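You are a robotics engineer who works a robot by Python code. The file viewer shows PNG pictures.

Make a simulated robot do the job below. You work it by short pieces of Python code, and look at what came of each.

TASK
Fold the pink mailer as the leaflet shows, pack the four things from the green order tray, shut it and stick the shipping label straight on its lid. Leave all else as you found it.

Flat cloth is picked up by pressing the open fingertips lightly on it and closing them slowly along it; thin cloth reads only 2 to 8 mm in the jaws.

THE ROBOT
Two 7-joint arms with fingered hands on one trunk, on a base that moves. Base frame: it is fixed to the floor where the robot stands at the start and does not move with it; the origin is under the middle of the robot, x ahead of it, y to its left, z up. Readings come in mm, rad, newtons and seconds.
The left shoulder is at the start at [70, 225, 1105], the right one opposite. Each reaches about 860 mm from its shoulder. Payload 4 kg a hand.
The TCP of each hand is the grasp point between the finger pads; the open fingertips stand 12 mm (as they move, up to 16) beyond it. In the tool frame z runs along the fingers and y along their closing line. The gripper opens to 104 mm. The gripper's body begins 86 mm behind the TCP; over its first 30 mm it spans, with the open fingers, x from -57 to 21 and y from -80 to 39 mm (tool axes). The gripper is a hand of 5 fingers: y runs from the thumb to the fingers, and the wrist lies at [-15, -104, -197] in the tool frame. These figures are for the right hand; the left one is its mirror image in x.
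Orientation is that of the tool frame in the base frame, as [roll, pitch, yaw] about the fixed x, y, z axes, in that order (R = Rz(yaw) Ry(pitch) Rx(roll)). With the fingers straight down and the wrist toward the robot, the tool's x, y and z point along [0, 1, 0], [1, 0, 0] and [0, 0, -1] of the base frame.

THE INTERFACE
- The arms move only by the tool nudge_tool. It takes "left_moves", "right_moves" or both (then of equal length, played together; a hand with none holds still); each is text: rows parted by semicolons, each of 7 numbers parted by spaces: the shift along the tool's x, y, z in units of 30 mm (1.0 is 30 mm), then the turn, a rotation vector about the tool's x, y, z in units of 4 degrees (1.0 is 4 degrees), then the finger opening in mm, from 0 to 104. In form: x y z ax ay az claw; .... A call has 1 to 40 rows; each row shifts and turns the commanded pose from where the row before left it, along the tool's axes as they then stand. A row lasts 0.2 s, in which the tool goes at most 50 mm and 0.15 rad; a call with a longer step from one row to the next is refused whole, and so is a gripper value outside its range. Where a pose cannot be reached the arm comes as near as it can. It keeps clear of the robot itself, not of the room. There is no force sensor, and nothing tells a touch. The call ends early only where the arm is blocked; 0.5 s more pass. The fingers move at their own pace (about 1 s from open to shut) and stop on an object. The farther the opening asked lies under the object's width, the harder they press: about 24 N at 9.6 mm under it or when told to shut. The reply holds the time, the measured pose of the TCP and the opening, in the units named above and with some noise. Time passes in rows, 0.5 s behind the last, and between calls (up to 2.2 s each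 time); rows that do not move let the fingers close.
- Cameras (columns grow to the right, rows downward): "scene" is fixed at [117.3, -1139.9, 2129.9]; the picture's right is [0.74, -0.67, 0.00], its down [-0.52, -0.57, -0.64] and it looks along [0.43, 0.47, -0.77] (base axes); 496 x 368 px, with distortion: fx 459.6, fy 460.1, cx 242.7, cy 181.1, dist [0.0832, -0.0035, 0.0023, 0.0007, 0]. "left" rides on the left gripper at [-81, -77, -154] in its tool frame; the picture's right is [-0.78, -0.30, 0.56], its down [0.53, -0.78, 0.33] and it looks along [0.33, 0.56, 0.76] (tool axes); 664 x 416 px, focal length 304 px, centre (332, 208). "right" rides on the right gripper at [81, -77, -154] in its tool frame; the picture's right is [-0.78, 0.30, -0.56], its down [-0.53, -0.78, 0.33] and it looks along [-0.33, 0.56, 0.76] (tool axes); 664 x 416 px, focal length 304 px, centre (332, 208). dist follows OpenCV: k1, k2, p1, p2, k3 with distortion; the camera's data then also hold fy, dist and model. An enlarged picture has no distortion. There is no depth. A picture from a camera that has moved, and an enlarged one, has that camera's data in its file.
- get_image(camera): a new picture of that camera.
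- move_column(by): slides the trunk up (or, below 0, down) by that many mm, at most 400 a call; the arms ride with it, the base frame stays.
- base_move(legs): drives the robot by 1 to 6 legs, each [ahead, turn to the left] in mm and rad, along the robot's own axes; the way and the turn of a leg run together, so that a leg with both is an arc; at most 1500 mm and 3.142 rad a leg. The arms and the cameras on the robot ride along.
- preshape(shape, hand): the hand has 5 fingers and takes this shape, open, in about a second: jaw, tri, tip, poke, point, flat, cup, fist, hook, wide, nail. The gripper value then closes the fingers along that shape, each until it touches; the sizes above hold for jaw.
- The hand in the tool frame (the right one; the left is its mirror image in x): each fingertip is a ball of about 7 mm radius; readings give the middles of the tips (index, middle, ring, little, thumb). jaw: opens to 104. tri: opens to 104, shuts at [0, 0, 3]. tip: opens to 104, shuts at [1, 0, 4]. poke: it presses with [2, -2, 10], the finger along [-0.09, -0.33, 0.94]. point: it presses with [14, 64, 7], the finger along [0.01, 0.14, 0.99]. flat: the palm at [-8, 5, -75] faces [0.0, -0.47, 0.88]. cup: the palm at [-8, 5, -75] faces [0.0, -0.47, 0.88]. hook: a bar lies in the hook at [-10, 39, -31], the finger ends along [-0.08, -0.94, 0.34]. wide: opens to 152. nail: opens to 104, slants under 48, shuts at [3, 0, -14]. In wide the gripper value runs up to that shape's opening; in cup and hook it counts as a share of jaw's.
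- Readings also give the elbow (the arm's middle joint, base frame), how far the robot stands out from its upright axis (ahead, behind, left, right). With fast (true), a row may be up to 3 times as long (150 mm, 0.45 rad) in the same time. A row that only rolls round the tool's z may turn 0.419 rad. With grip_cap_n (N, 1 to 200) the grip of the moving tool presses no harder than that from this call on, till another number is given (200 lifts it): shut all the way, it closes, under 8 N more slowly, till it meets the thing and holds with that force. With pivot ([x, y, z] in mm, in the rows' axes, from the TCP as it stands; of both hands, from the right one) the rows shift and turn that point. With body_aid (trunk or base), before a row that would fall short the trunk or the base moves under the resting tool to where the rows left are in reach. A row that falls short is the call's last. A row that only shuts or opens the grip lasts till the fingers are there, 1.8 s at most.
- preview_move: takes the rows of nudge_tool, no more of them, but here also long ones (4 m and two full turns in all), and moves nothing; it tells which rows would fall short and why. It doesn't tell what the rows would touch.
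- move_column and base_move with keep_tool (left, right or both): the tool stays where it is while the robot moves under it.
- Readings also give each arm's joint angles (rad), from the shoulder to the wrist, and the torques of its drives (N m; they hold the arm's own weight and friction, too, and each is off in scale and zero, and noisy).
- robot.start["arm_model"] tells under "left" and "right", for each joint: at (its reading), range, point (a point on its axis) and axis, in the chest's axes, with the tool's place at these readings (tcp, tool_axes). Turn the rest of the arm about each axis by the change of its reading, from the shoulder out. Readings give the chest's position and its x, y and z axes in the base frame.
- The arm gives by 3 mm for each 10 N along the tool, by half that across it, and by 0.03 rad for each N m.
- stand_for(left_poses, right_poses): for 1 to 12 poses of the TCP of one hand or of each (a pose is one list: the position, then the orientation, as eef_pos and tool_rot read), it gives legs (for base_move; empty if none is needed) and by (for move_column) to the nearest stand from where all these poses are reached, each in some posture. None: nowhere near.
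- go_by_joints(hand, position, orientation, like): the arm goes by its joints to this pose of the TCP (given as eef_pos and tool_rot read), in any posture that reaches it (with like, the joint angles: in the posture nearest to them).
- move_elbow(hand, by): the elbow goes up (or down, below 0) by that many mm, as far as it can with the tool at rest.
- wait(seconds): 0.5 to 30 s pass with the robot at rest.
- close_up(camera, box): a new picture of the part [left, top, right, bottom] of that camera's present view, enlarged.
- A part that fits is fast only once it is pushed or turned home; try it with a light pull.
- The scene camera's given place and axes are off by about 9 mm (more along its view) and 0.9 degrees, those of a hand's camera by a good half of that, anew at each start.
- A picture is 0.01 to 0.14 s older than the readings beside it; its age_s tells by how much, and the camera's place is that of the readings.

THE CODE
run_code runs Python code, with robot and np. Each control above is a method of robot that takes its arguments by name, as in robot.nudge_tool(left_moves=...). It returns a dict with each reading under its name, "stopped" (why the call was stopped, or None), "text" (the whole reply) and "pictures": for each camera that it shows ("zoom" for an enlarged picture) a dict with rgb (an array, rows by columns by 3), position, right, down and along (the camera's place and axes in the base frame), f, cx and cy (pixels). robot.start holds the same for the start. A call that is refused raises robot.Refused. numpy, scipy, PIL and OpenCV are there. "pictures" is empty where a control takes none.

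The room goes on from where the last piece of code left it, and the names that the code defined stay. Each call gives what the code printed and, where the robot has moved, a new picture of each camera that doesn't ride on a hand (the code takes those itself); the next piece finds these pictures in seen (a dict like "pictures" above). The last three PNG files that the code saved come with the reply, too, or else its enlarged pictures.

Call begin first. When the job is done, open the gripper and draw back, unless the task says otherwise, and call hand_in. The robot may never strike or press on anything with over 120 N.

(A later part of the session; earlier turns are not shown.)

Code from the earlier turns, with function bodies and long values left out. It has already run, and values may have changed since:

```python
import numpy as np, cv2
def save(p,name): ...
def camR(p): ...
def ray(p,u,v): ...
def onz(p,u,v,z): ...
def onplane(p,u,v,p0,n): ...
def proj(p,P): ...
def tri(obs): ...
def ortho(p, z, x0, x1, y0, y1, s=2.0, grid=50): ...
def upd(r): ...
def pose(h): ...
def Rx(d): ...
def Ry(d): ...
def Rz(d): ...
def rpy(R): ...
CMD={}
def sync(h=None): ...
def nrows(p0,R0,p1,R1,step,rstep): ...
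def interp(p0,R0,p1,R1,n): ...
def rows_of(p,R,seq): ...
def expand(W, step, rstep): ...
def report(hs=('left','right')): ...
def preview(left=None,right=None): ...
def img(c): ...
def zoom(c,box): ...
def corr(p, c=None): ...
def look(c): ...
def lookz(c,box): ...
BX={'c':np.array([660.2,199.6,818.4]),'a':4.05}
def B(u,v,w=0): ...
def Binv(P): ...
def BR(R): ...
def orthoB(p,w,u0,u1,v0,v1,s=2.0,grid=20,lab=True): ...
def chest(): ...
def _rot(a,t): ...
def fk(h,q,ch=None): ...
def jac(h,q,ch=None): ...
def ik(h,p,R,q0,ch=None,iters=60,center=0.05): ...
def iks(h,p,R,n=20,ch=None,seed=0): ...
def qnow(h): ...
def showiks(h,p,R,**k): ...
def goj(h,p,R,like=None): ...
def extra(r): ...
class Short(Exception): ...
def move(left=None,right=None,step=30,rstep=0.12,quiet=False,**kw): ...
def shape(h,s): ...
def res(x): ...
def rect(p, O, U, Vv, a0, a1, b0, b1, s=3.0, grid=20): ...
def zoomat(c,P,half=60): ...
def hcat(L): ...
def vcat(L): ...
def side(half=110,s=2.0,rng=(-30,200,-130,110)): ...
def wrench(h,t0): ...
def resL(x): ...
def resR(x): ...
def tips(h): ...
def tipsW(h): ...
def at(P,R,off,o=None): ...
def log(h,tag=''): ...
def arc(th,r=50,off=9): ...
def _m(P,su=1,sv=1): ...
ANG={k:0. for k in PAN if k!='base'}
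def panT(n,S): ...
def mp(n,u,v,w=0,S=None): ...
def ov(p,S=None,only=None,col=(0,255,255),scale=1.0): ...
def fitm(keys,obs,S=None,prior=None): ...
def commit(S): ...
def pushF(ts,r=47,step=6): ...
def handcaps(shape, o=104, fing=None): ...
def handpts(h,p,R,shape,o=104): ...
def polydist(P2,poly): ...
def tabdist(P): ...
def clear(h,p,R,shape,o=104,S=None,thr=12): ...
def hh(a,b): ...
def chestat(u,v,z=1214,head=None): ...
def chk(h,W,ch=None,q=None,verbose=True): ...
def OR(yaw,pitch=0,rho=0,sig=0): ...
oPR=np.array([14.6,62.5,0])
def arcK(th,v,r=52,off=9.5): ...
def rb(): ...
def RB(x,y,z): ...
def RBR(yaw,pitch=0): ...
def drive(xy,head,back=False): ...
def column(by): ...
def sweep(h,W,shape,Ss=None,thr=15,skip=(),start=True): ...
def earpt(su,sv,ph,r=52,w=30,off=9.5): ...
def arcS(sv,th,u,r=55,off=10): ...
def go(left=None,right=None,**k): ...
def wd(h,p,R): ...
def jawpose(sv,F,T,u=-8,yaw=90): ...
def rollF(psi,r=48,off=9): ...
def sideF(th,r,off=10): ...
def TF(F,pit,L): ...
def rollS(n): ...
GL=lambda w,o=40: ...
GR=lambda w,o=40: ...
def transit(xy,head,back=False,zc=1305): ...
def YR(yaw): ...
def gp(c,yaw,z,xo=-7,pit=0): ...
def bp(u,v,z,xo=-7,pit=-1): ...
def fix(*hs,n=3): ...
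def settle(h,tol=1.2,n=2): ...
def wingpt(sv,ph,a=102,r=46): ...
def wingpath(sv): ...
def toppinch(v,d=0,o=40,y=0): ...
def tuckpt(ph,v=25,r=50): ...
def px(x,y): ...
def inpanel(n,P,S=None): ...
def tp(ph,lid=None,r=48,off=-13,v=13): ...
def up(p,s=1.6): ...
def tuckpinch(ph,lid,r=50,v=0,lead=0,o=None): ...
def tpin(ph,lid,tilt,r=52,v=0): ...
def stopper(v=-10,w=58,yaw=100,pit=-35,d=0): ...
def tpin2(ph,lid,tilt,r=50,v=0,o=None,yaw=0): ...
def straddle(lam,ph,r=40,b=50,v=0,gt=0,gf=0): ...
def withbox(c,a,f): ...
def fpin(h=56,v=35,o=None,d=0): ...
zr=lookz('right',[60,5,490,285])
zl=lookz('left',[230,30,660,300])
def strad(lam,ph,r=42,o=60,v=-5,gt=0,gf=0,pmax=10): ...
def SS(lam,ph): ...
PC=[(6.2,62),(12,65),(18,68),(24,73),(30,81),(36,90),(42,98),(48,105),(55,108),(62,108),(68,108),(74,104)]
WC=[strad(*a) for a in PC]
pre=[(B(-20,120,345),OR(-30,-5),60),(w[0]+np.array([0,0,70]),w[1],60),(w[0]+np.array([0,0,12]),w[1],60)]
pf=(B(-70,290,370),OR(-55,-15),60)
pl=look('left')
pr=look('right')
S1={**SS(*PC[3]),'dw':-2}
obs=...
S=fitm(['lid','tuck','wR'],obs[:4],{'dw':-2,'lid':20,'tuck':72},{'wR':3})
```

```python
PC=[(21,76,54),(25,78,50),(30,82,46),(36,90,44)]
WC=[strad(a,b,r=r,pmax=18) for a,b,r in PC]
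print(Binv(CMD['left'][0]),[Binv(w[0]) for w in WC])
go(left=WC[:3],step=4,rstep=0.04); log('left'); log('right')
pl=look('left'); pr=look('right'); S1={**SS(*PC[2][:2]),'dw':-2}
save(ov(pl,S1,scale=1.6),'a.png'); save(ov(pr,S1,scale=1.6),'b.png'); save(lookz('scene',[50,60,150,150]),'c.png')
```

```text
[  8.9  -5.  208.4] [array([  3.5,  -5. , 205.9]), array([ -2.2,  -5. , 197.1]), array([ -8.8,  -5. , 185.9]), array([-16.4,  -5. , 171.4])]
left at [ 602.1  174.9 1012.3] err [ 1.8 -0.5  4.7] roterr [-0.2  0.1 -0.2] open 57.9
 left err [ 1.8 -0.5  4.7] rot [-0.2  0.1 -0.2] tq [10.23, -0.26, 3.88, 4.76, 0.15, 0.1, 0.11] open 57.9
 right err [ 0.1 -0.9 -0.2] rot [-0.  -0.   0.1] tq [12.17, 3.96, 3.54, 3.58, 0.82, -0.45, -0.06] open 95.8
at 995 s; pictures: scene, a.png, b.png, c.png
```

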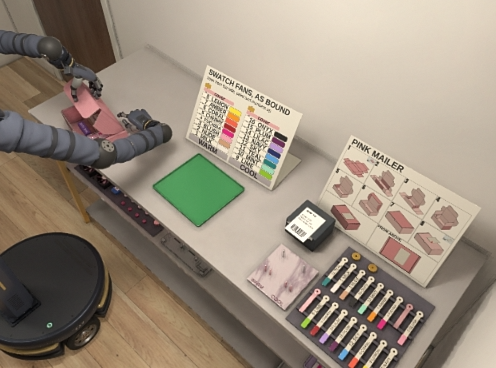

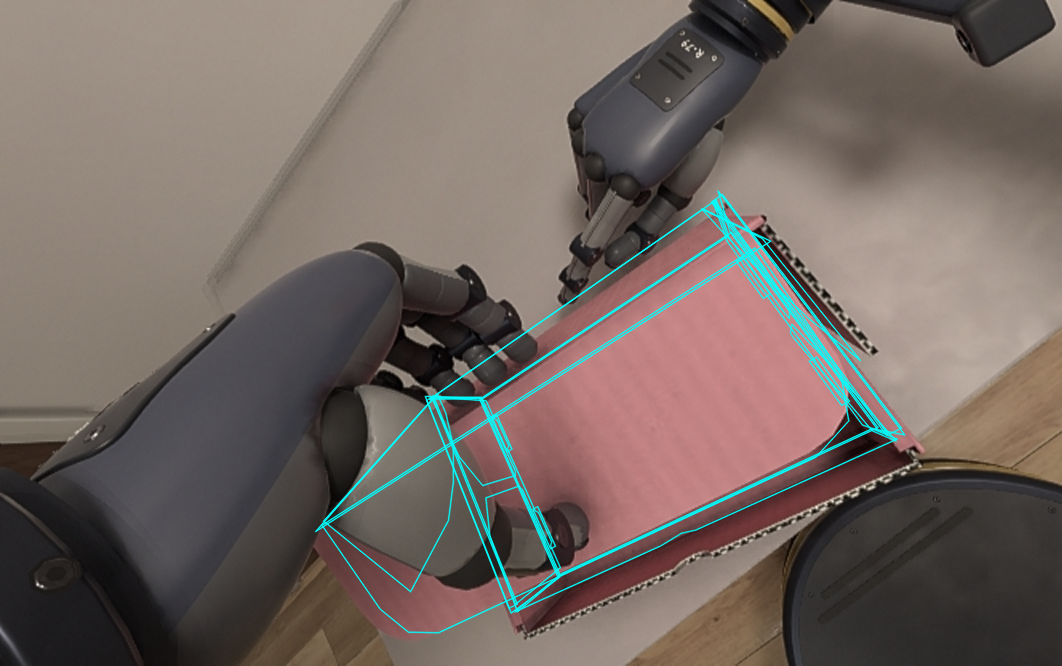

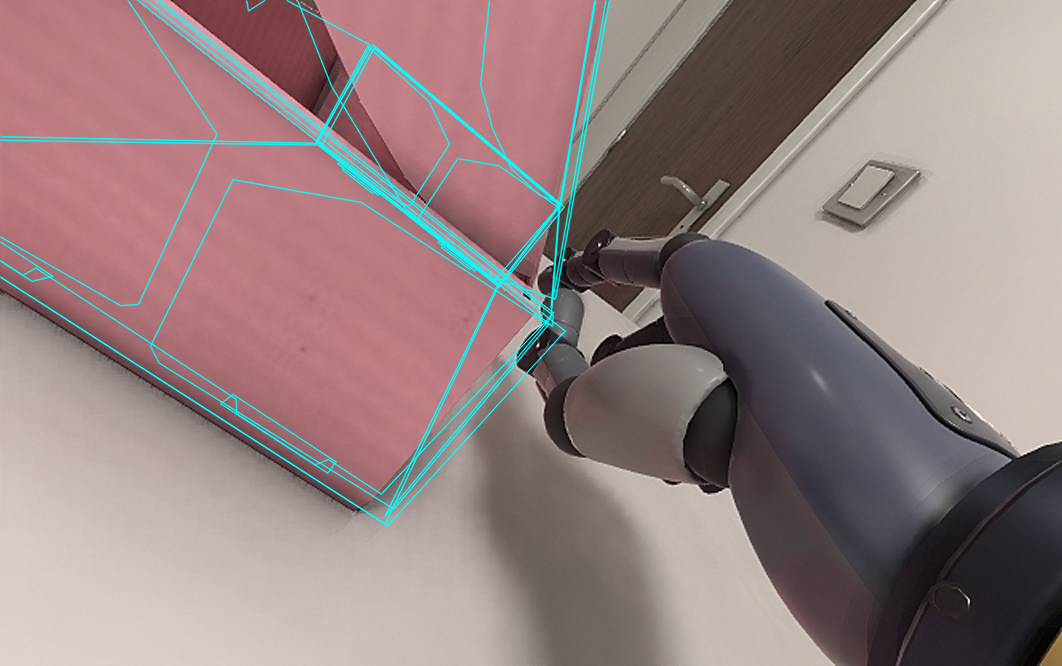

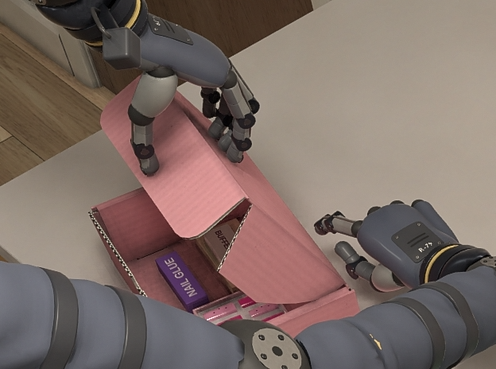

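```python
save(lookz('right',[200,60,380,210]),'a.png'); save(lookz('left',[400,100,600,300]),'b.png'); save(lookz('scene',[95,105,135,140]),'c.png')
obs=[(pl,'lid',(299,-109.5,-3),px(759,216)),(pl,'wR',(272,-173.5,-1.5),px(875,351)),(pl,'tuck',(366,-85,-3),px(815,452)),(pl,'tuck',(366,85,-3),px(405,636)),(pl,'F',(-149.5,-118,-1.5),px(918,460)),(pl,'F',(-149.5,118,-1.5),px(526,635)),
 (pr,'base',(78,-124,-3),px(355,511)),(pr,'oR',(78,-196,-3),px(535,311))]
S=fitm(['du','dv','da','pitch','lid','tuck','wR'],obs,{'dw':-2,'lid':20,'tuck':72},{'wR':3,'pitch':1}); S['dw']=-2
print([inpanel('tuck',tipsW('left')[4],S)],[inpanel('lid',t,S) for t in tipsW('left')[:3]])
```

```text
{'du': -10.4, 'dv': -0.3, 'da': 0.3, 'pitch': -0.6, 'lid': 20.7, 'tuck': 85.0, 'wR': 82.2} res mm [-2.4 -3.1  0.1  0.3 -0.7 -0.5  3.1  3.  -1.3  0.8 -0.9 -1.9 -2.1  2.3 -0.5 -2.9]
[array([350.3,  -5.8,  -4.8])] [array([263., -11.,  -8.]), array([263.2,   5.5,  -8.7]), array([267.6,  23.5,  -8.5])]
at 995 s; pictures: a.png, b.png, c.png
```

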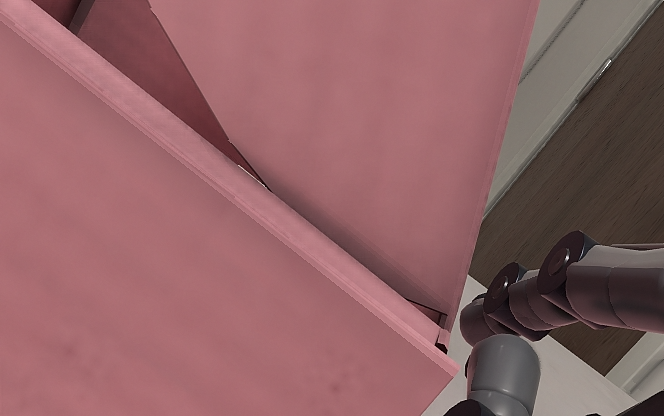

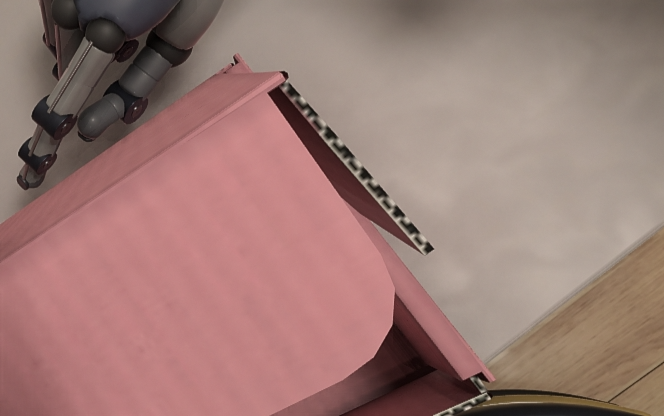

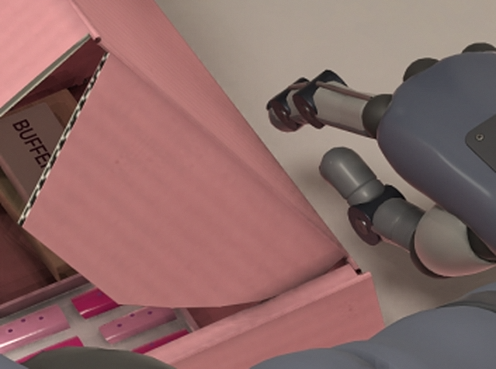

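```python
commit({k:S[k] for k in ('du','dv','da')})
W=[strad(20,76,r=52,pmax=14),strad(16,68,r=52,pmax=12,gf=6),strad(11,62,r=50,pmax=10),strad(8,58,r=48,pmax=10,gt=4)]
go(left=W,step=4,rstep=0.04); log('left')
move(left=[(CMD['left'][0]+np.array([0,0,70]),None,60)],step=15)
ANG['lid']=7; ANG['tuck']=62
move(right=[stopper(-10,57,100,-35,25),at(B(120,-90,62),OR(98,-35),oPR),at(B(120,-180,100),OR(92,-33),oPR),at(B(60,-225,190),OR(70,-25),oPR)],step=20)
shape('right','jaw')
go(left=[(B(-20,130,350),OR(-30,-5),60),(B(-40,215,290),OR(-60,-18),44)],right=[(B(-20,-225,230),OR(58,-18),44),(B(-40,-215,270),OR(55,-18),44)],step=30)
zl=lookz('left',[230,30,660,300]); zr=lookz('right',[60,5,490,285])
save(ov(zl,{'dw':-3},scale=1.6),'a.png'); save(ov(zr,{'dw':-3},scale=1.6),'b.png')
```

```text
left at [ 651.   168.9 1070.5] err [-0.5  1.7  1.5] roterr [ 0.   0.  -0.1] open 59.5
 left err [-0.5  1.7  1.5] rot [ 0.   0.  -0.1] tq [15.76, -1.15, 7.49, 5.29, -0.37, 0.51, 0.06] open 59.5
left at [ 651.4  167.9 1140.8] err [-0.1  0.7  1.8] roterr [ 0.1 -0.  -0.1] open 59.6
right at [ 610.1 -108.2  984.6] err [ 0.2 -0.3 -0.7] roterr [0.2 0.  0.1] open 95.8
right jaw 93.7 [[6.5, 58.1, 2.9], [-11.1, 49.6, 5.4], [-27.0, 49.1, 2.0], [-42.8, 44.9, -13.7], [2.4, -53.2, 4.5]]
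PREVIEW: right hand would fall short: row 2 (row 2: joint 4 at its end (1 is at the shoulder); short by 18.0 mm and 0.035 rad; the last pose is in reach with the trunk moved by 50.0 mm; with body_aid the robot looks for a place from which the rows are in reach)
Traceback (most recent call last):
  File "code181", line 8, in <module>
    go(left=[(B(-20,130,350),OR(-30,-5),60),(B(-40,215,290),OR(-60,-18),44)],right=[(B(-20,-225,230),OR(58,-18),44),(B(-40,-215,270),OR(55,-18),44)],step=30)
    ~~^^^^^^^^^^^^^^^^^^^^^^^^^^^^^^^^^^^^^^^^^^^^^^^^^^^^^^^^^^^^^^^^^^^^^^^^^^^^^^^^^^^^^^^^^^^^^^^^^^^^^^^^^^^^^^^^^^^^^^^^^^^^^^^^^^^^^^^^^^^^^^^^^^^^^^^
  File "code82", line 4, in go
    if 'every row is in reach' not in t: print('PREVIEW:',t.split('\n')[0]); raise Short()
                                                                             ^^^^^^^^^^^^^
Short
at 1007 s; pictures: scene
```

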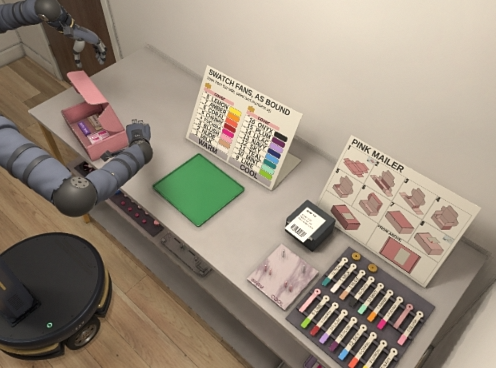

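```python
go(left=[(B(-20,130,350),OR(-30,-5),60),(B(-30,215,280),OR(-62,-18),44)],right=[None,(B(-10,-220,215),OR(60,-20),44)],step=30)
zl=lookz('left',[230,30,660,300]); zr=lookz('right',[60,5,490,285])
save(ov(zl,{'dw':-3},scale=1.6),'a.png'); save(ov(zr,{'dw':-3},scale=1.6),'b.png')
```

```text
left at [ 602.9  397.  1102.1] err [ 0.2 -0.3  0.4] roterr [-0.3 -0.4 -0.1] open 44.1
right at [ 555.6  -36.1 1035.4] err [-0.3 -0.5 -1.3] roterr [-0.1  0.1 -0.2] open 43.7
at 1010 s; pictures: scene, a.png, b.png
```

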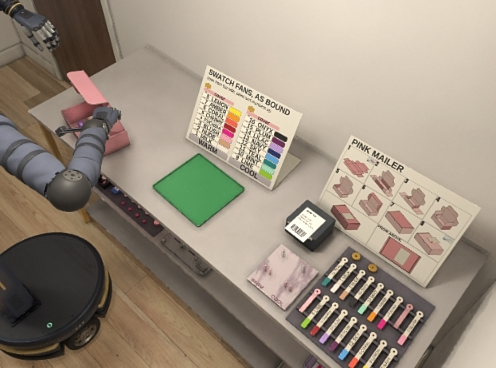

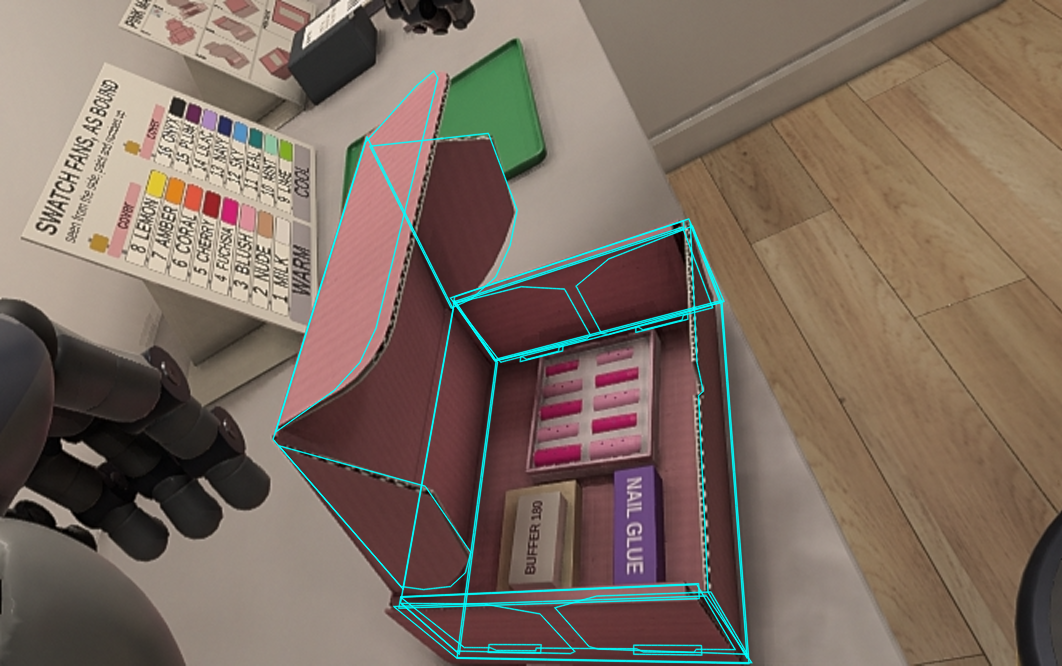

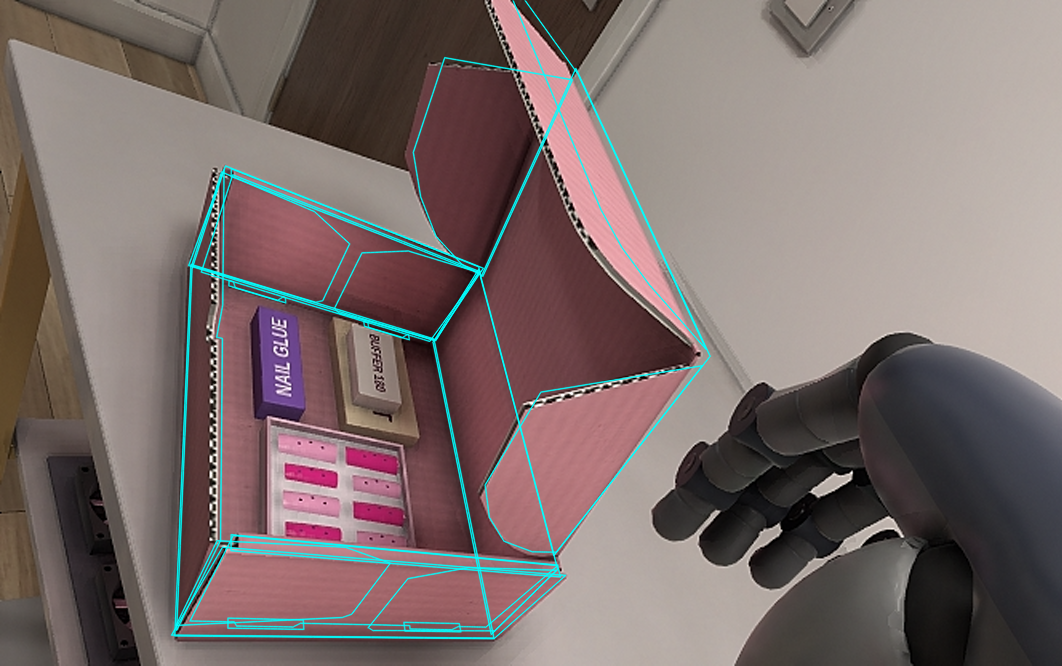

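```python
obs=[(zl,'lid',(299,109.5,-1.5),px(275,434)),(zl,'base',(76,-112.5,0),px(497,361)),(zl,'F',(-149.5,-118,-1.5),px(688,222)),(zl,'F',(-149.5,118,-1.5),px(707,592)),
 (zl,'wL',(272,173.5,-1.5),px(424,488)),(zl,'wL',(215,173.5,-1.5),px(470,550)),(zl,'wR',(272,-173.5,0),px(489,139)),(zl,'wR',(215,-173.5,0),px(516,212)),(zl,'lid',(150,-109.5,0),px(453,305)),(zl,'tuck',(364,-90,-1.5),px(446,75)),(zl,'oL',(78,196,-3),px(386,609)),
 (zr,'base',(76,112.5,0),px(433,340)),(zr,'F',(-149.5,118,-1.5),px(216,170)),(zr,'F',(-149.5,-118,-1.5),px(214,541)),(zr,'wL',(272,173.5,0),px(429,65)),(zr,'wL',(215,173.5,0),px(406,156)),(zr,'wR',(272,-173.5,-1.5),px(525,406)),(zr,'lid',(299,-109.5,-1.5),px(699,353)),(zr,'oR',(78,-196,-3),px(566,578)),(zr,'tuck',(366,-85,-1.5),px(592,246))]
S=fitm(['du','dv','da','dw','lid','tuck','wL','wR','F','K'],obs,{'dw':-2},{'K':2,'dw':3}); commit(S); print(BX,ANG)
a=zoomat('right',mp('wL',160,130,0),35); b=zoomat('left',mp('wR',160,-130,0),35); c=zoomat('left',mp('wL',160,130,0),45); d=zoomat('right',mp('wR',160,-130,0),45)
save(vcat([hcat([a['rgb'],b['rgb']]),hcat([c['rgb'],d['rgb']])]),'a.png')
```

```text
{'du': -0.6, 'dv': -1.5, 'da': 0.3, 'dw': -3.1, 'lid': 10.7, 'tuck': 66.2, 'wL': 79.6, 'wR': 84.8, 'F': 89.1, 'K': 89.6} res mm [ 1.1  1.1 -0.6  3.7  2.  -0.7  2.5 -2.3  3.8 -0.6  1.8  1.3  2.1 -2.2  1.1  0.6 -2.2  2.6  1.9  2.2  4.1 -0.6 -0.3  5.5  2.6 -0.1  1.8  1.4  5.8 -2.2  3.
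  0.7  3.5 -2.8  3.6  2.1  1.3  1.3 -3.8 -8.8]
{'c': array([598.7, 178.9, 821.7]), 'a': -8.499999999999998} {'F': 89.1, 'K': 89.6, 'lid': 10.7, 'tuck': 66.2, 'eFL': 91.0, 'eKL': 90.0, 'wL': 79.6, 'oL': 90.0, 'sL': 90.0, 'iL': 90.0, 'eFR': 94.0, 'eKR': 90.0, 'wR': 84.8, 'oR': 89.0, 'sR': 90.0, 'iR': 90.0}
at 1010 s; pictures: a.png
```

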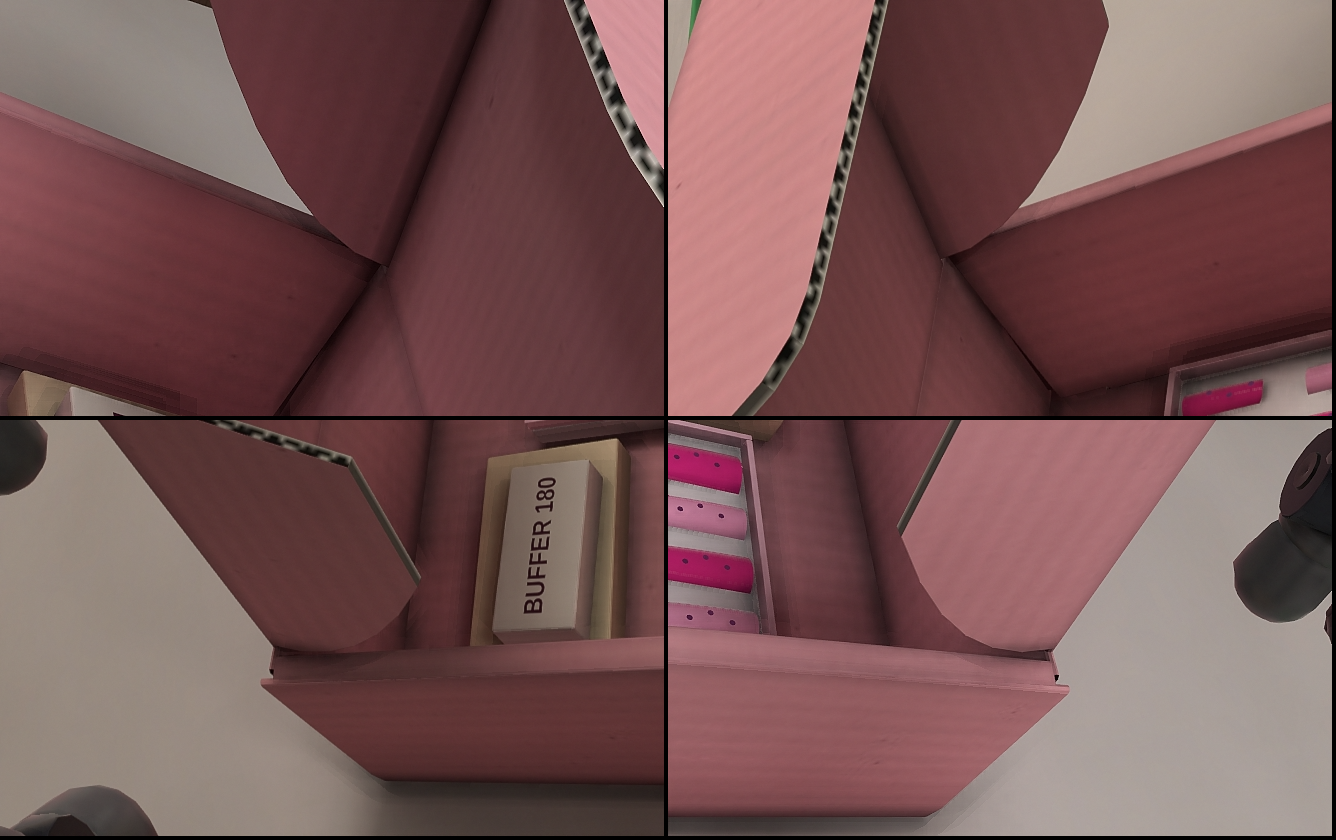

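```python
def fork(sv,th,r=47,a=97,gf=0.5,out=0,yaw=15,tilt=20,lid=None):
    n='wL' if sv>0 else 'wR'; S={n:th}
    if lid is not None: S['lid']=lid
    T=mp(n,150+a,sv*(109.5+r),-10.5,S); Rl,_=panT('lid',{**ANG,**S})
    A,V,N=Rl[:,0],Rl[:,1],Rl[:,2]; I=-sv*V
    c,s=np.cos(np.radians(yaw)),np.sin(np.radians(yaw)); I2=I*np.cos(np.radians(tilt))-A*np.sin(np.radians(tilt))
    y=-N*c+I2*s; z=N*s+I2*c; R=np.array([np.cross(y,z),y,z]).T
    L=(inpanel('lid',T,S)[2]+10.5+gf+2*s)/c; o=L-15
    return (T-R@np.array([0,-L/2,2.])-I*out,R,float(o))
ths=[100,112,120,127,133]
WF={}
for h,sv in (('left',1),('right',-1)):
    th0=ANG['wL' if sv>0 else 'wR']
    WF[h]=[fork(sv,th0,gf=10,out=75),fork(sv,th0,gf=8,out=12),fork(sv,88,gf=3)]+[fork(sv,t) for t in ths]
    n='wL' if sv>0 else 'wR'
    sweep(h,WF[h],'jaw',[{},{},{n:88}]+[{n:t} for t in ths],thr=10); print([round(w[2]) for w in WF[h]]); chk(h,[WF[h][0],WF[h][-1]])
print(preview(left=WF['left'],right=WF['right']))
```

```text
0 
1 
2 wL/th2:0 lid/f1_2:4 lid/f0_2:4 wL/f1_2:4 wL/f0_2:6 lid/f2_2:7 wL/f2_2:7 lid/f0_1:7 wL/f0_1:8
3 wL/th2:0 lid/f1_2:2 lid/f0_2:2 lid/f2_2:3 wL/f2_2:3 lid/f1_1:5 lid/f0_1:5 wL/f1_1:6 lid/f2_1:6
4 wL/th2:0 lid/f1_2:2 lid/f0_2:2 lid/f2_2:3 lid/f1_1:5 lid/f0_1:5 lid/f2_1:6 wL/f2_1:7 wL/f2_2:8
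5 wL/th2:1 lid/f1_2:1 lid/f0_2:2 lid/f2_2:3 lid/f1_1:5 lid/f0_1:5 lid/f2_1:6 lid/f3_2:7 wL/f3_2:7
6 wL/th2:1 lid/f1_2:1 lid/f0_2:2 lid/f2_2:3 lid/f1_1:5 lid/f0_1:5 lid/f2_1:6 lid/f3_2:7 wL/f3_2:7
7 wL/th2:1 lid/f1_2:1 lid/f0_2:2 lid/f2_2:3 lid/f1_1:5 lid/f0_1:5 lid/f2_1:6 lid/f3_2:7 wL/f3_2:9
[52, 50, 47, 46, 45, 43, 41, 39]
   [0.57, 0.51, -0.34, 1.02, 1.94, -1.35, -0.32] e 0.0 m 0.65 elbowB [-307.  319.  251.]
   [0.43, 0.39, -0.37, 1.33, 1.77, -1.15, -0.13] e 0.0 m 0.79 elbowB [-324.  277.  214.]
0 
1 
2 wR/th2:0 lid/f1_2:4 lid/f0_2:4 wR/f1_2:4 wR/f0_2:6 lid/f2_2:7 wR/f2_2:7 lid/f0_1:7 wR/f0_1:8
3 wR/th2:0 lid/f1_2:2 lid/f0_2:2 lid/f2_2:3 wR/f2_2:3 lid/f1_1:5 lid/f0_1:5 wR/f1_1:6 lid/f2_1:6
4 wR/th2:1 lid/f1_2:2 lid/f0_2:2 lid/f2_2:3 lid/f1_1:5 lid/f0_1:5 lid/f2_1:6 wR/f2_1:7 wR/f2_2:8
5 wR/th2:1 lid/f1_2:2 lid/f0_2:2 lid/f2_2:3 lid/f1_1:5 lid/f0_1:5 lid/f2_1:6 lid/f3_2:7 wR/f3_2:7
6 wR/th2:0 lid/f1_2:1 lid/f0_2:2 lid/f2_2:3 lid/f1_1:5 lid/f0_1:5 lid/f2_1:6 lid/f3_2:7 wR/f3_2:7
7 wR/th2:1 lid/f1_2:1 lid/f0_2:2 lid/f2_2:3 lid/f1_1:5 lid/f0_1:5 lid/f2_1:6 lid/f3_2:7 wR/f3_2:9
[54, 51, 47, 46, 45, 43, 41, 39]
   [-0.15, 0.72, -0.07, 1.8, 1.9, -0.7, -0.03] e 0.0 m 0.71 elbowB [-296. -524.  235.]
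   [0.05, 0.63, -0.39, 1.85, 1.51, -0.49, 0.31] e 0.0 m 0.66 elbowB [-254. -486.  216.]
every row is in reach
left fingertips at the last pose, as now bent (base frame): [[680.0, 234.0, 992.0], [684.0, 240.0, 976.0], [689.0, 247.0, 962.0], [699.0, 263.0, 953.0], [628.0, 259.0, 982.0]]
right fingertips at the last pose, as now bent (base frame): [[659.0, 102.0, 991.0], [663.0, 96.0, 975.0], [665.0, 86.0, 962.0], [670.0, 70.0, 952.0], [603.0, 93.0, 981.0]]
at 1010 s; pictures: scene
```

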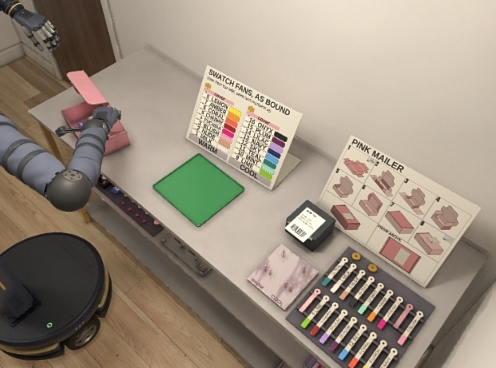

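```python
def fork2(sv,th,o=44,gf=0.0,out=0):
    nT=(o+15)*np.cos(np.radians(15))-10.5-gf-2*np.sin(np.radians(15)); r=(nT+10.5*np.cos(np.radians(th)))/np.sin(np.radians(th))
    w=fork(sv,th,r=r,gf=gf,out=out); return (w[0],w[1],o)
WF={h:[fork2(sv,ANG['wL' if sv>0 else 'wR'],56,10,75),fork2(sv,ANG['wL' if sv>0 else 'wR'],56,10,12)] for h,sv in (('left',1),('right',-1))}
go(left=WF['left'],right=WF['right'],step=20); settle('left'); settle('right')
for h in ('left','right'): print(h,[inpanel('lid',t) for t in tipsW(h)[[0,1,4]]])
pl=look('left'); pr=look('right')
save(ov(pl,{'dw':-2},scale=1.6),'a.png'); save(ov(pr,{'dw':-2},scale=1.6),'b.png')
```

```text
left at [665.3 303.4 984.8] err [-0.2 -0.4  0.2] roterr [-0.  -0.  -0.1] open 54.9
right at [626.2  44.1 983.2] err [-0.5 -0.2 -1.4] roterr [ 0.1 -0.   0. ] open 55.0
settled left [-0.2 -0.1  0.1]
settled right [ 0.1 -0.8 -0.5]
left [array([246.2, 119.2, -19.4]), array([229.6, 124.4, -20.5]), array([247.2, 138.4,  48.6])]
right [array([ 246.1, -115.5,  -19.5]), array([ 229.1, -122.1,  -20.1]), array([ 246. , -135.7,   48.1])]
at 1017 s; pictures: scene, a.png, b.png
```

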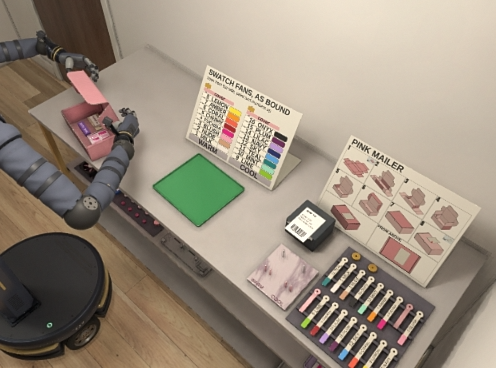

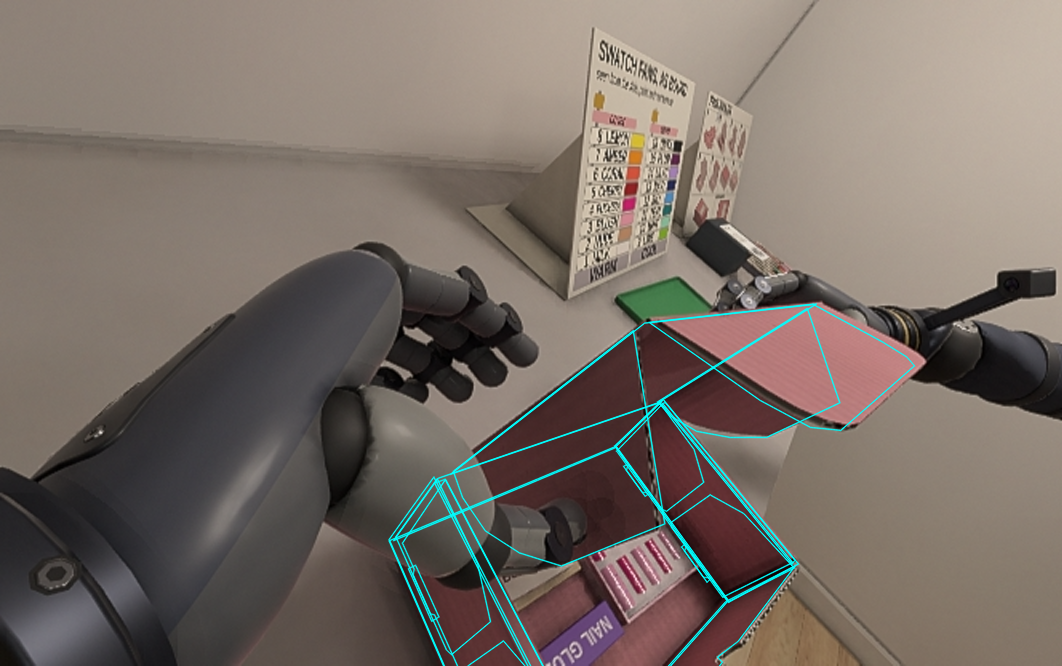

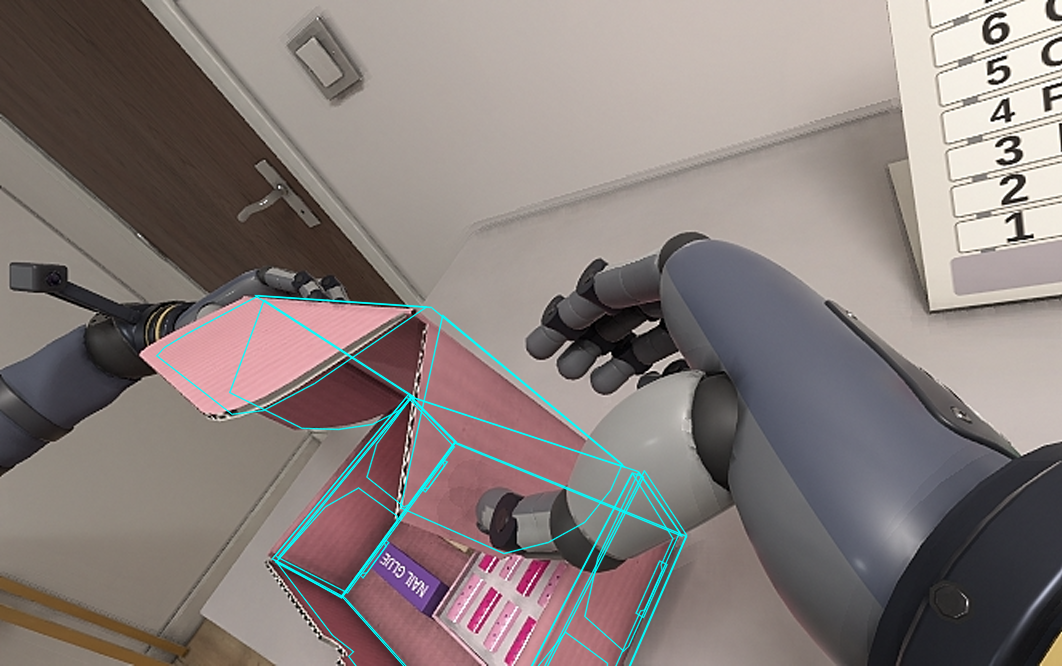

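```python
def both(f): return dict(left=f(1),right=f(-1))
move(**both(lambda sv:[fork2(sv,92,56,10)]),step=4)
move(**both(lambda sv:[fork2(sv,95,44,0)]),step=20)
move(**both(lambda sv:[fork2(sv,105),fork2(sv,115)]),step=3); log('left'); log('right')
pl=look('left'); pr=look('right'); S1={'dw':-2,'wL':115,'wR':115}
save(ov(pl,S1,scale=1.6),'a.png'); save(ov(pr,S1,scale=1.6),'b.png')
```

```text
left at [660.  282.6 985.6] err [-2.2  1.1  1. ] roterr [-0.2 -0.  -0.2] open 55.4
right at [629.6  61.4 984.6] err [ 0.2 -0.8 -0. ] roterr [ 0.1 -0.1  0.2] open 55.5
left at [656.4 281.4 984.7] err [-1.5  0.2  0.3] roterr [-0.2 -0.  -0.2] open 46.3
right at [626.5  63.3 983.7] err [ 1.1 -0.3 -0.7] roterr [ 0.1 -0.1  0. ] open 45.2
left at [656.9 265.1 985.3] err [ 1.3 -0.   0.9] roterr [-0.2 -0.  -0.2] open 44.0
right at [627.4  79.5 984.5] err [-0.5 -0.2  0.1] roterr [ 0.1 -0.1  0.1] open 44.7
 left err [ 1.3 -0.   0.9] rot [-0.2 -0.  -0.2] tq [13.34, 3.43, 5.79, 6.58, 1.08, 0.28, 0.03] open 44.0
 right err [-0.5 -0.2  0.1] rot [ 0.1 -0.1  0.1] tq [6.73, 9.26, 4.79, 4.62, 0.09, 0.35, -0.13] open 44.7
at 1021 s; pictures: scene, a.png, b.png
```

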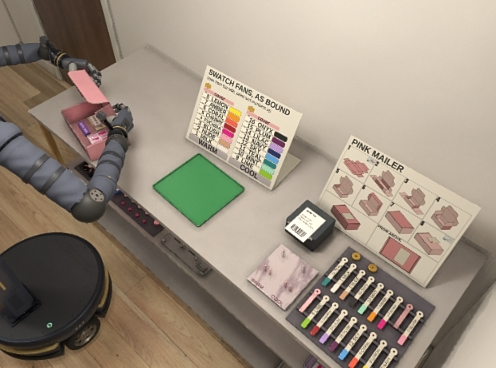

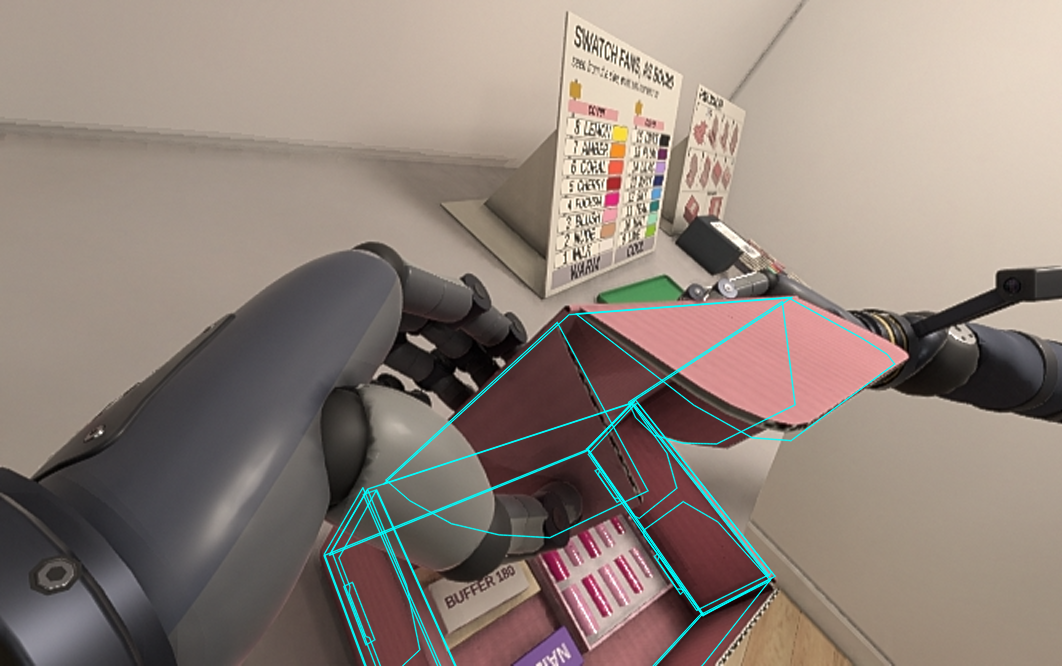

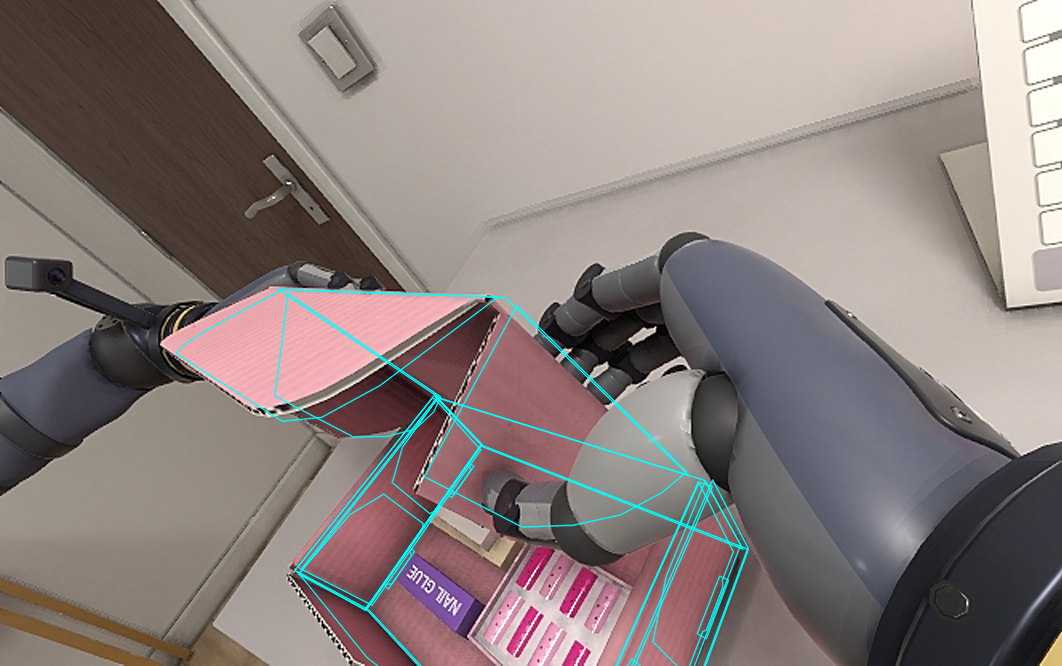

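```python
def fitw(lw,lr,rw,rr,S0):
    obs=[(pl,'wL',(272,173.5,-1.5),px(*lw)),(pl,'wL',(293,110.5,-1.5),px(*lr)),(pr,'wR',(272,-173.5,-1.5),px(*rw)),(pr,'wR',(293,-110.5,-1.5),px(*rr))]
    return fitm(['du','dv','da','dw','wL','wR'],obs,S0,{'dw':3,'da':2})
S=fitw((641,499),(561,322),(415,490),(497,314),{'wL':110,'wR':110})
for h,n in (('left','wL'),('right','wR')): print(inpanel(n,tipsW(h)[4],S),inpanel('lid',tipsW(h)[0],S))
```

```text
{'du': -2.0, 'dv': 2.8, 'da': -1.1, 'dw': 0.5, 'wL': 111.7, 'wR': 110.9} res mm [ 1.   0.5 -1.3 -0.4 -0.8  0.3  1.2 -0.3]
[247.6 157.3  -5. ] [246.8  80.  -12. ]
[ 245.5 -152.2   -8.8] [245.5 -82.9 -15.1]
at 1021 s; pictures: none, as the robot has not moved
```

```python
move(**both(lambda sv:[fork2(sv,123),fork2(sv,130)]),step=3); log('left'); log('right')
pl=look('left'); pr=look('right'); S1={'dw':0,'wL':126,'wR':126,'du':-2,'dv':2.8,'da':-1.1}
save(vcat([ov(pl,S1,scale=1.6)[200:],ov(pr,S1,scale=1.6)[200:]]),'c.png')
move(**both(lambda sv:[fork2(sv,115),fork2(sv,100)]),step=5)
move(**both(lambda sv:[fork2(sv,95,56,10),fork2(sv,85,56,10,14)]),step=5)
pl=look('left'); pr=look('right'); S1={'dw':0,'wL':88,'wR':88,'du':-2,'dv':2.8,'da':-1.1}
save(ov(pl,S1,scale=1.6),'a.png'); save(ov(pr,S1,scale=1.6),'b.png')
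```

```text
left at [653.4 251.8 985.1] err [-0.1  1.4  0.6] roterr [-0.2 -0.  -0.4] open 43.7
right at [629.9  93.7 983.9] err [-0.3 -0.7 -0.6] roterr [ 0.1 -0.   0.1] open 44.7
 left err [-0.1  1.4  0.6] rot [-0.2 -0.  -0.4] tq [12.58, 2.71, 5.38, 7.43, 1.16, 0.25, 0.11] open 43.7
 right err [-0.3 -0.7 -0.6] rot [ 0.1 -0.   0.1] tq [7.71, 7.53, 4.93, 4.98, 0.07, 0.32, -0.09] open 44.7
left at [658.  277.2 986.3] err [ 0.6 -0.1  1.9] roterr [-0.2 -0.  -0.2] open 43.8
right at [625.9  67.9 984.9] err [-0.1  0.4  0.5] roterr [ 0.1 -0.  -0. ] open 43.7
left at [663.8 301.6 983.8] err [-1.3  0.5 -0.8] roterr [-0.1 -0.1 -0.1] open 55.9
right at [626.3  43.4 984.9] err [-0.2  0.9  0.3] roterr [ 0.2 -0.1 -0. ] open 55.2
at 1026 s; pictures: scene, c.png, a.png, b.png
```

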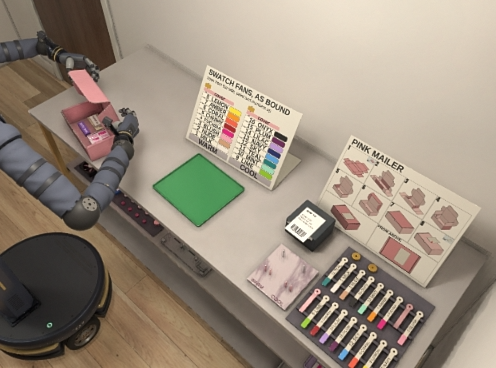

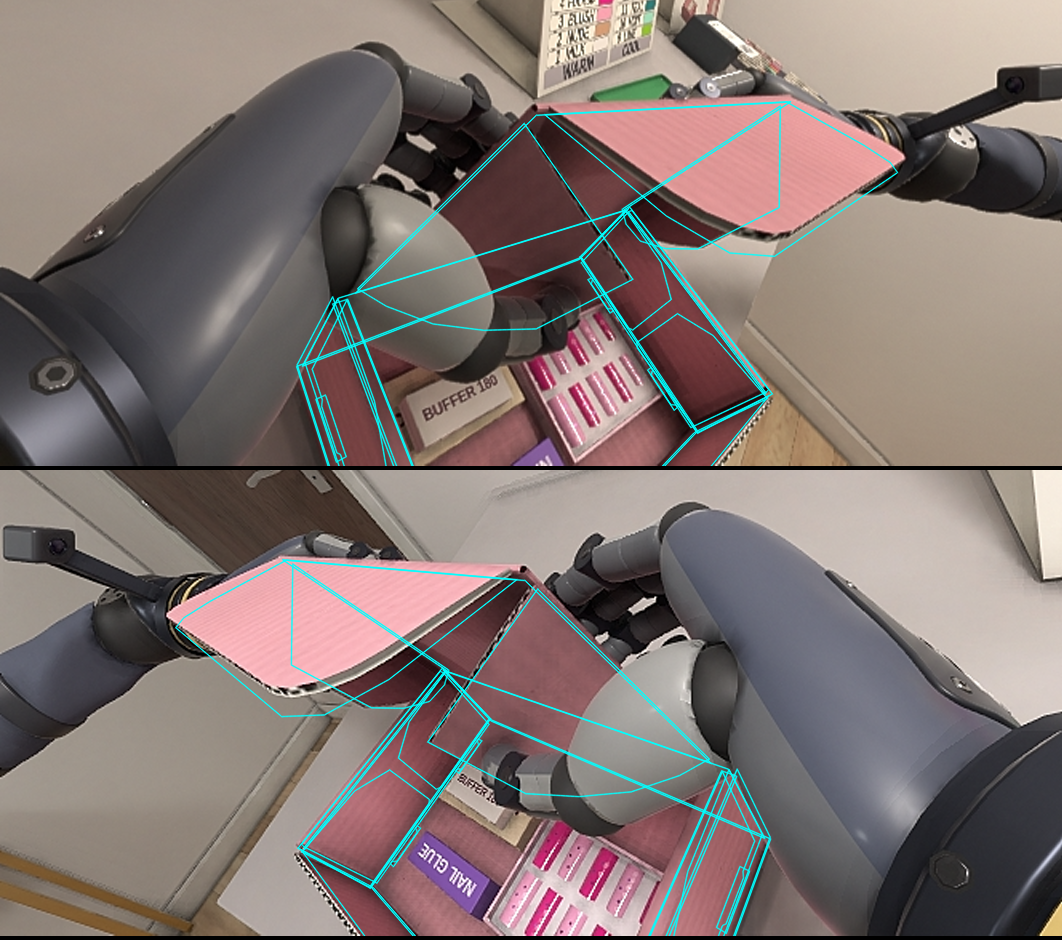

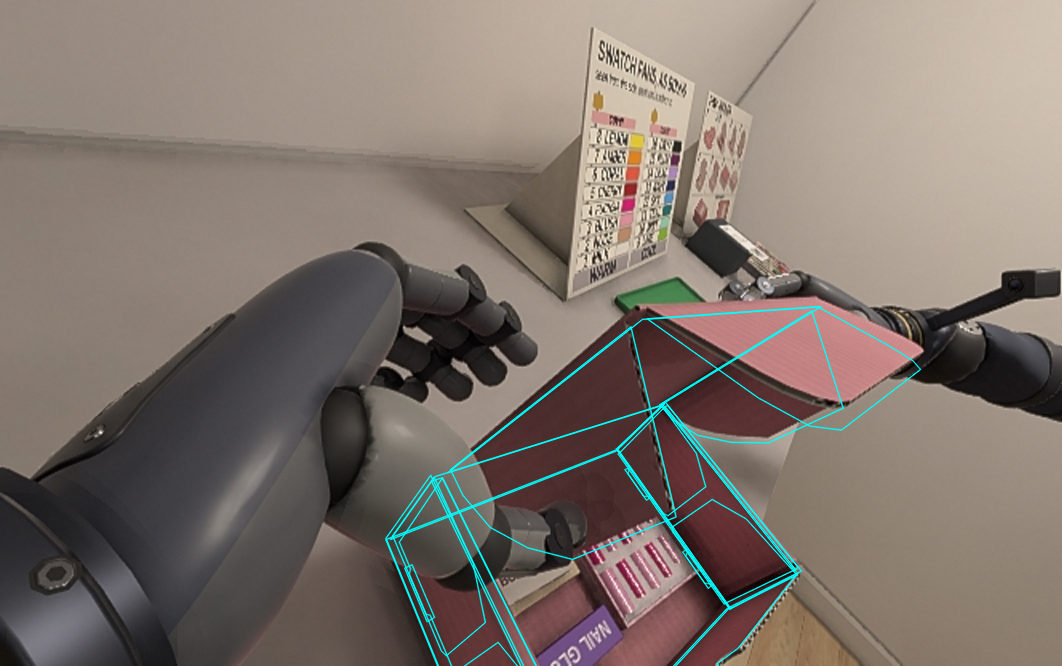

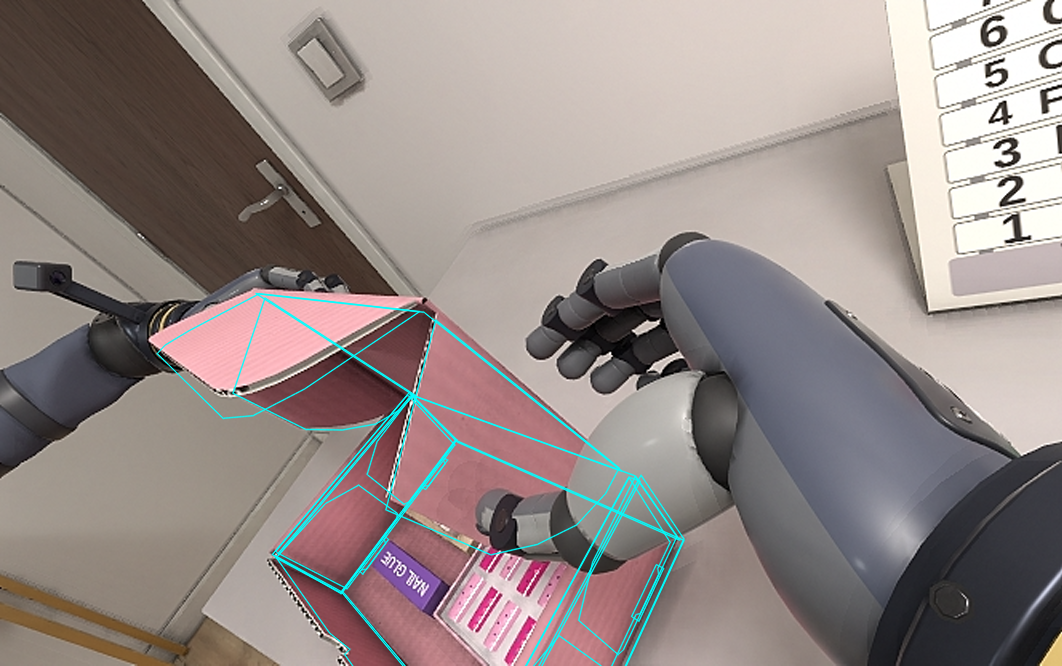

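```python
obs=[(pl,'wL',(272,173.5,-1.5),px(669,511)),(pl,'wL',(293,110.5,-1.5),px(628,320)),(pr,'wR',(272,-173.5,-1.5),px(388,494)),(pr,'wR',(293,-110.5,-1.5),px(431,309)),
(pl,'F',(-149.5,-118,-1.5),px(797,573)),(pr,'F',(-149.5,118,-1.5),px(269,558)),(pl,'base',(76,-112.5,0),px(617,450)),(pr,'base',(76,112.5,0),px(455,442)),(pl,'lid',(299,109.5,-1.5),px(638,308)),(pr,'lid',(299,-109.5,-1.5),px(423,300)),(pl,'tuck',(366,85,-1.5),px(835,403)),(pr,'tuck',(366,-85,-1.5),px(228,392))]
S=fitm(['du','dv','da','dw','lid','wL','wR','F','tuck'],obs,{'wL':88,'wR':88},{'dw':3,'da':2})
save(ov(pl,S,scale=1.6),'a.png'); save(ov(pr,S,scale=1.6),'b.png')
```

```text
{'du': -3.5, 'dv': 4.1, 'da': -0.7, 'dw': 1.6, 'lid': 8.5, 'wL': 83.7, 'wR': 85.9, 'F': 90.2, 'tuck': 67.6} res mm [-0.1 -0.3 -1.  -0.9 -0.3  0.5  2.6 -0.5  2.6 -0.1  1.  -1.2 -3.9  1.9  0.9  1.1 -0.9 -1.6  1.8 -2.4  2.6  2.6 -2.   0.9]
at 1026 s; pictures: a.png, b.png
```

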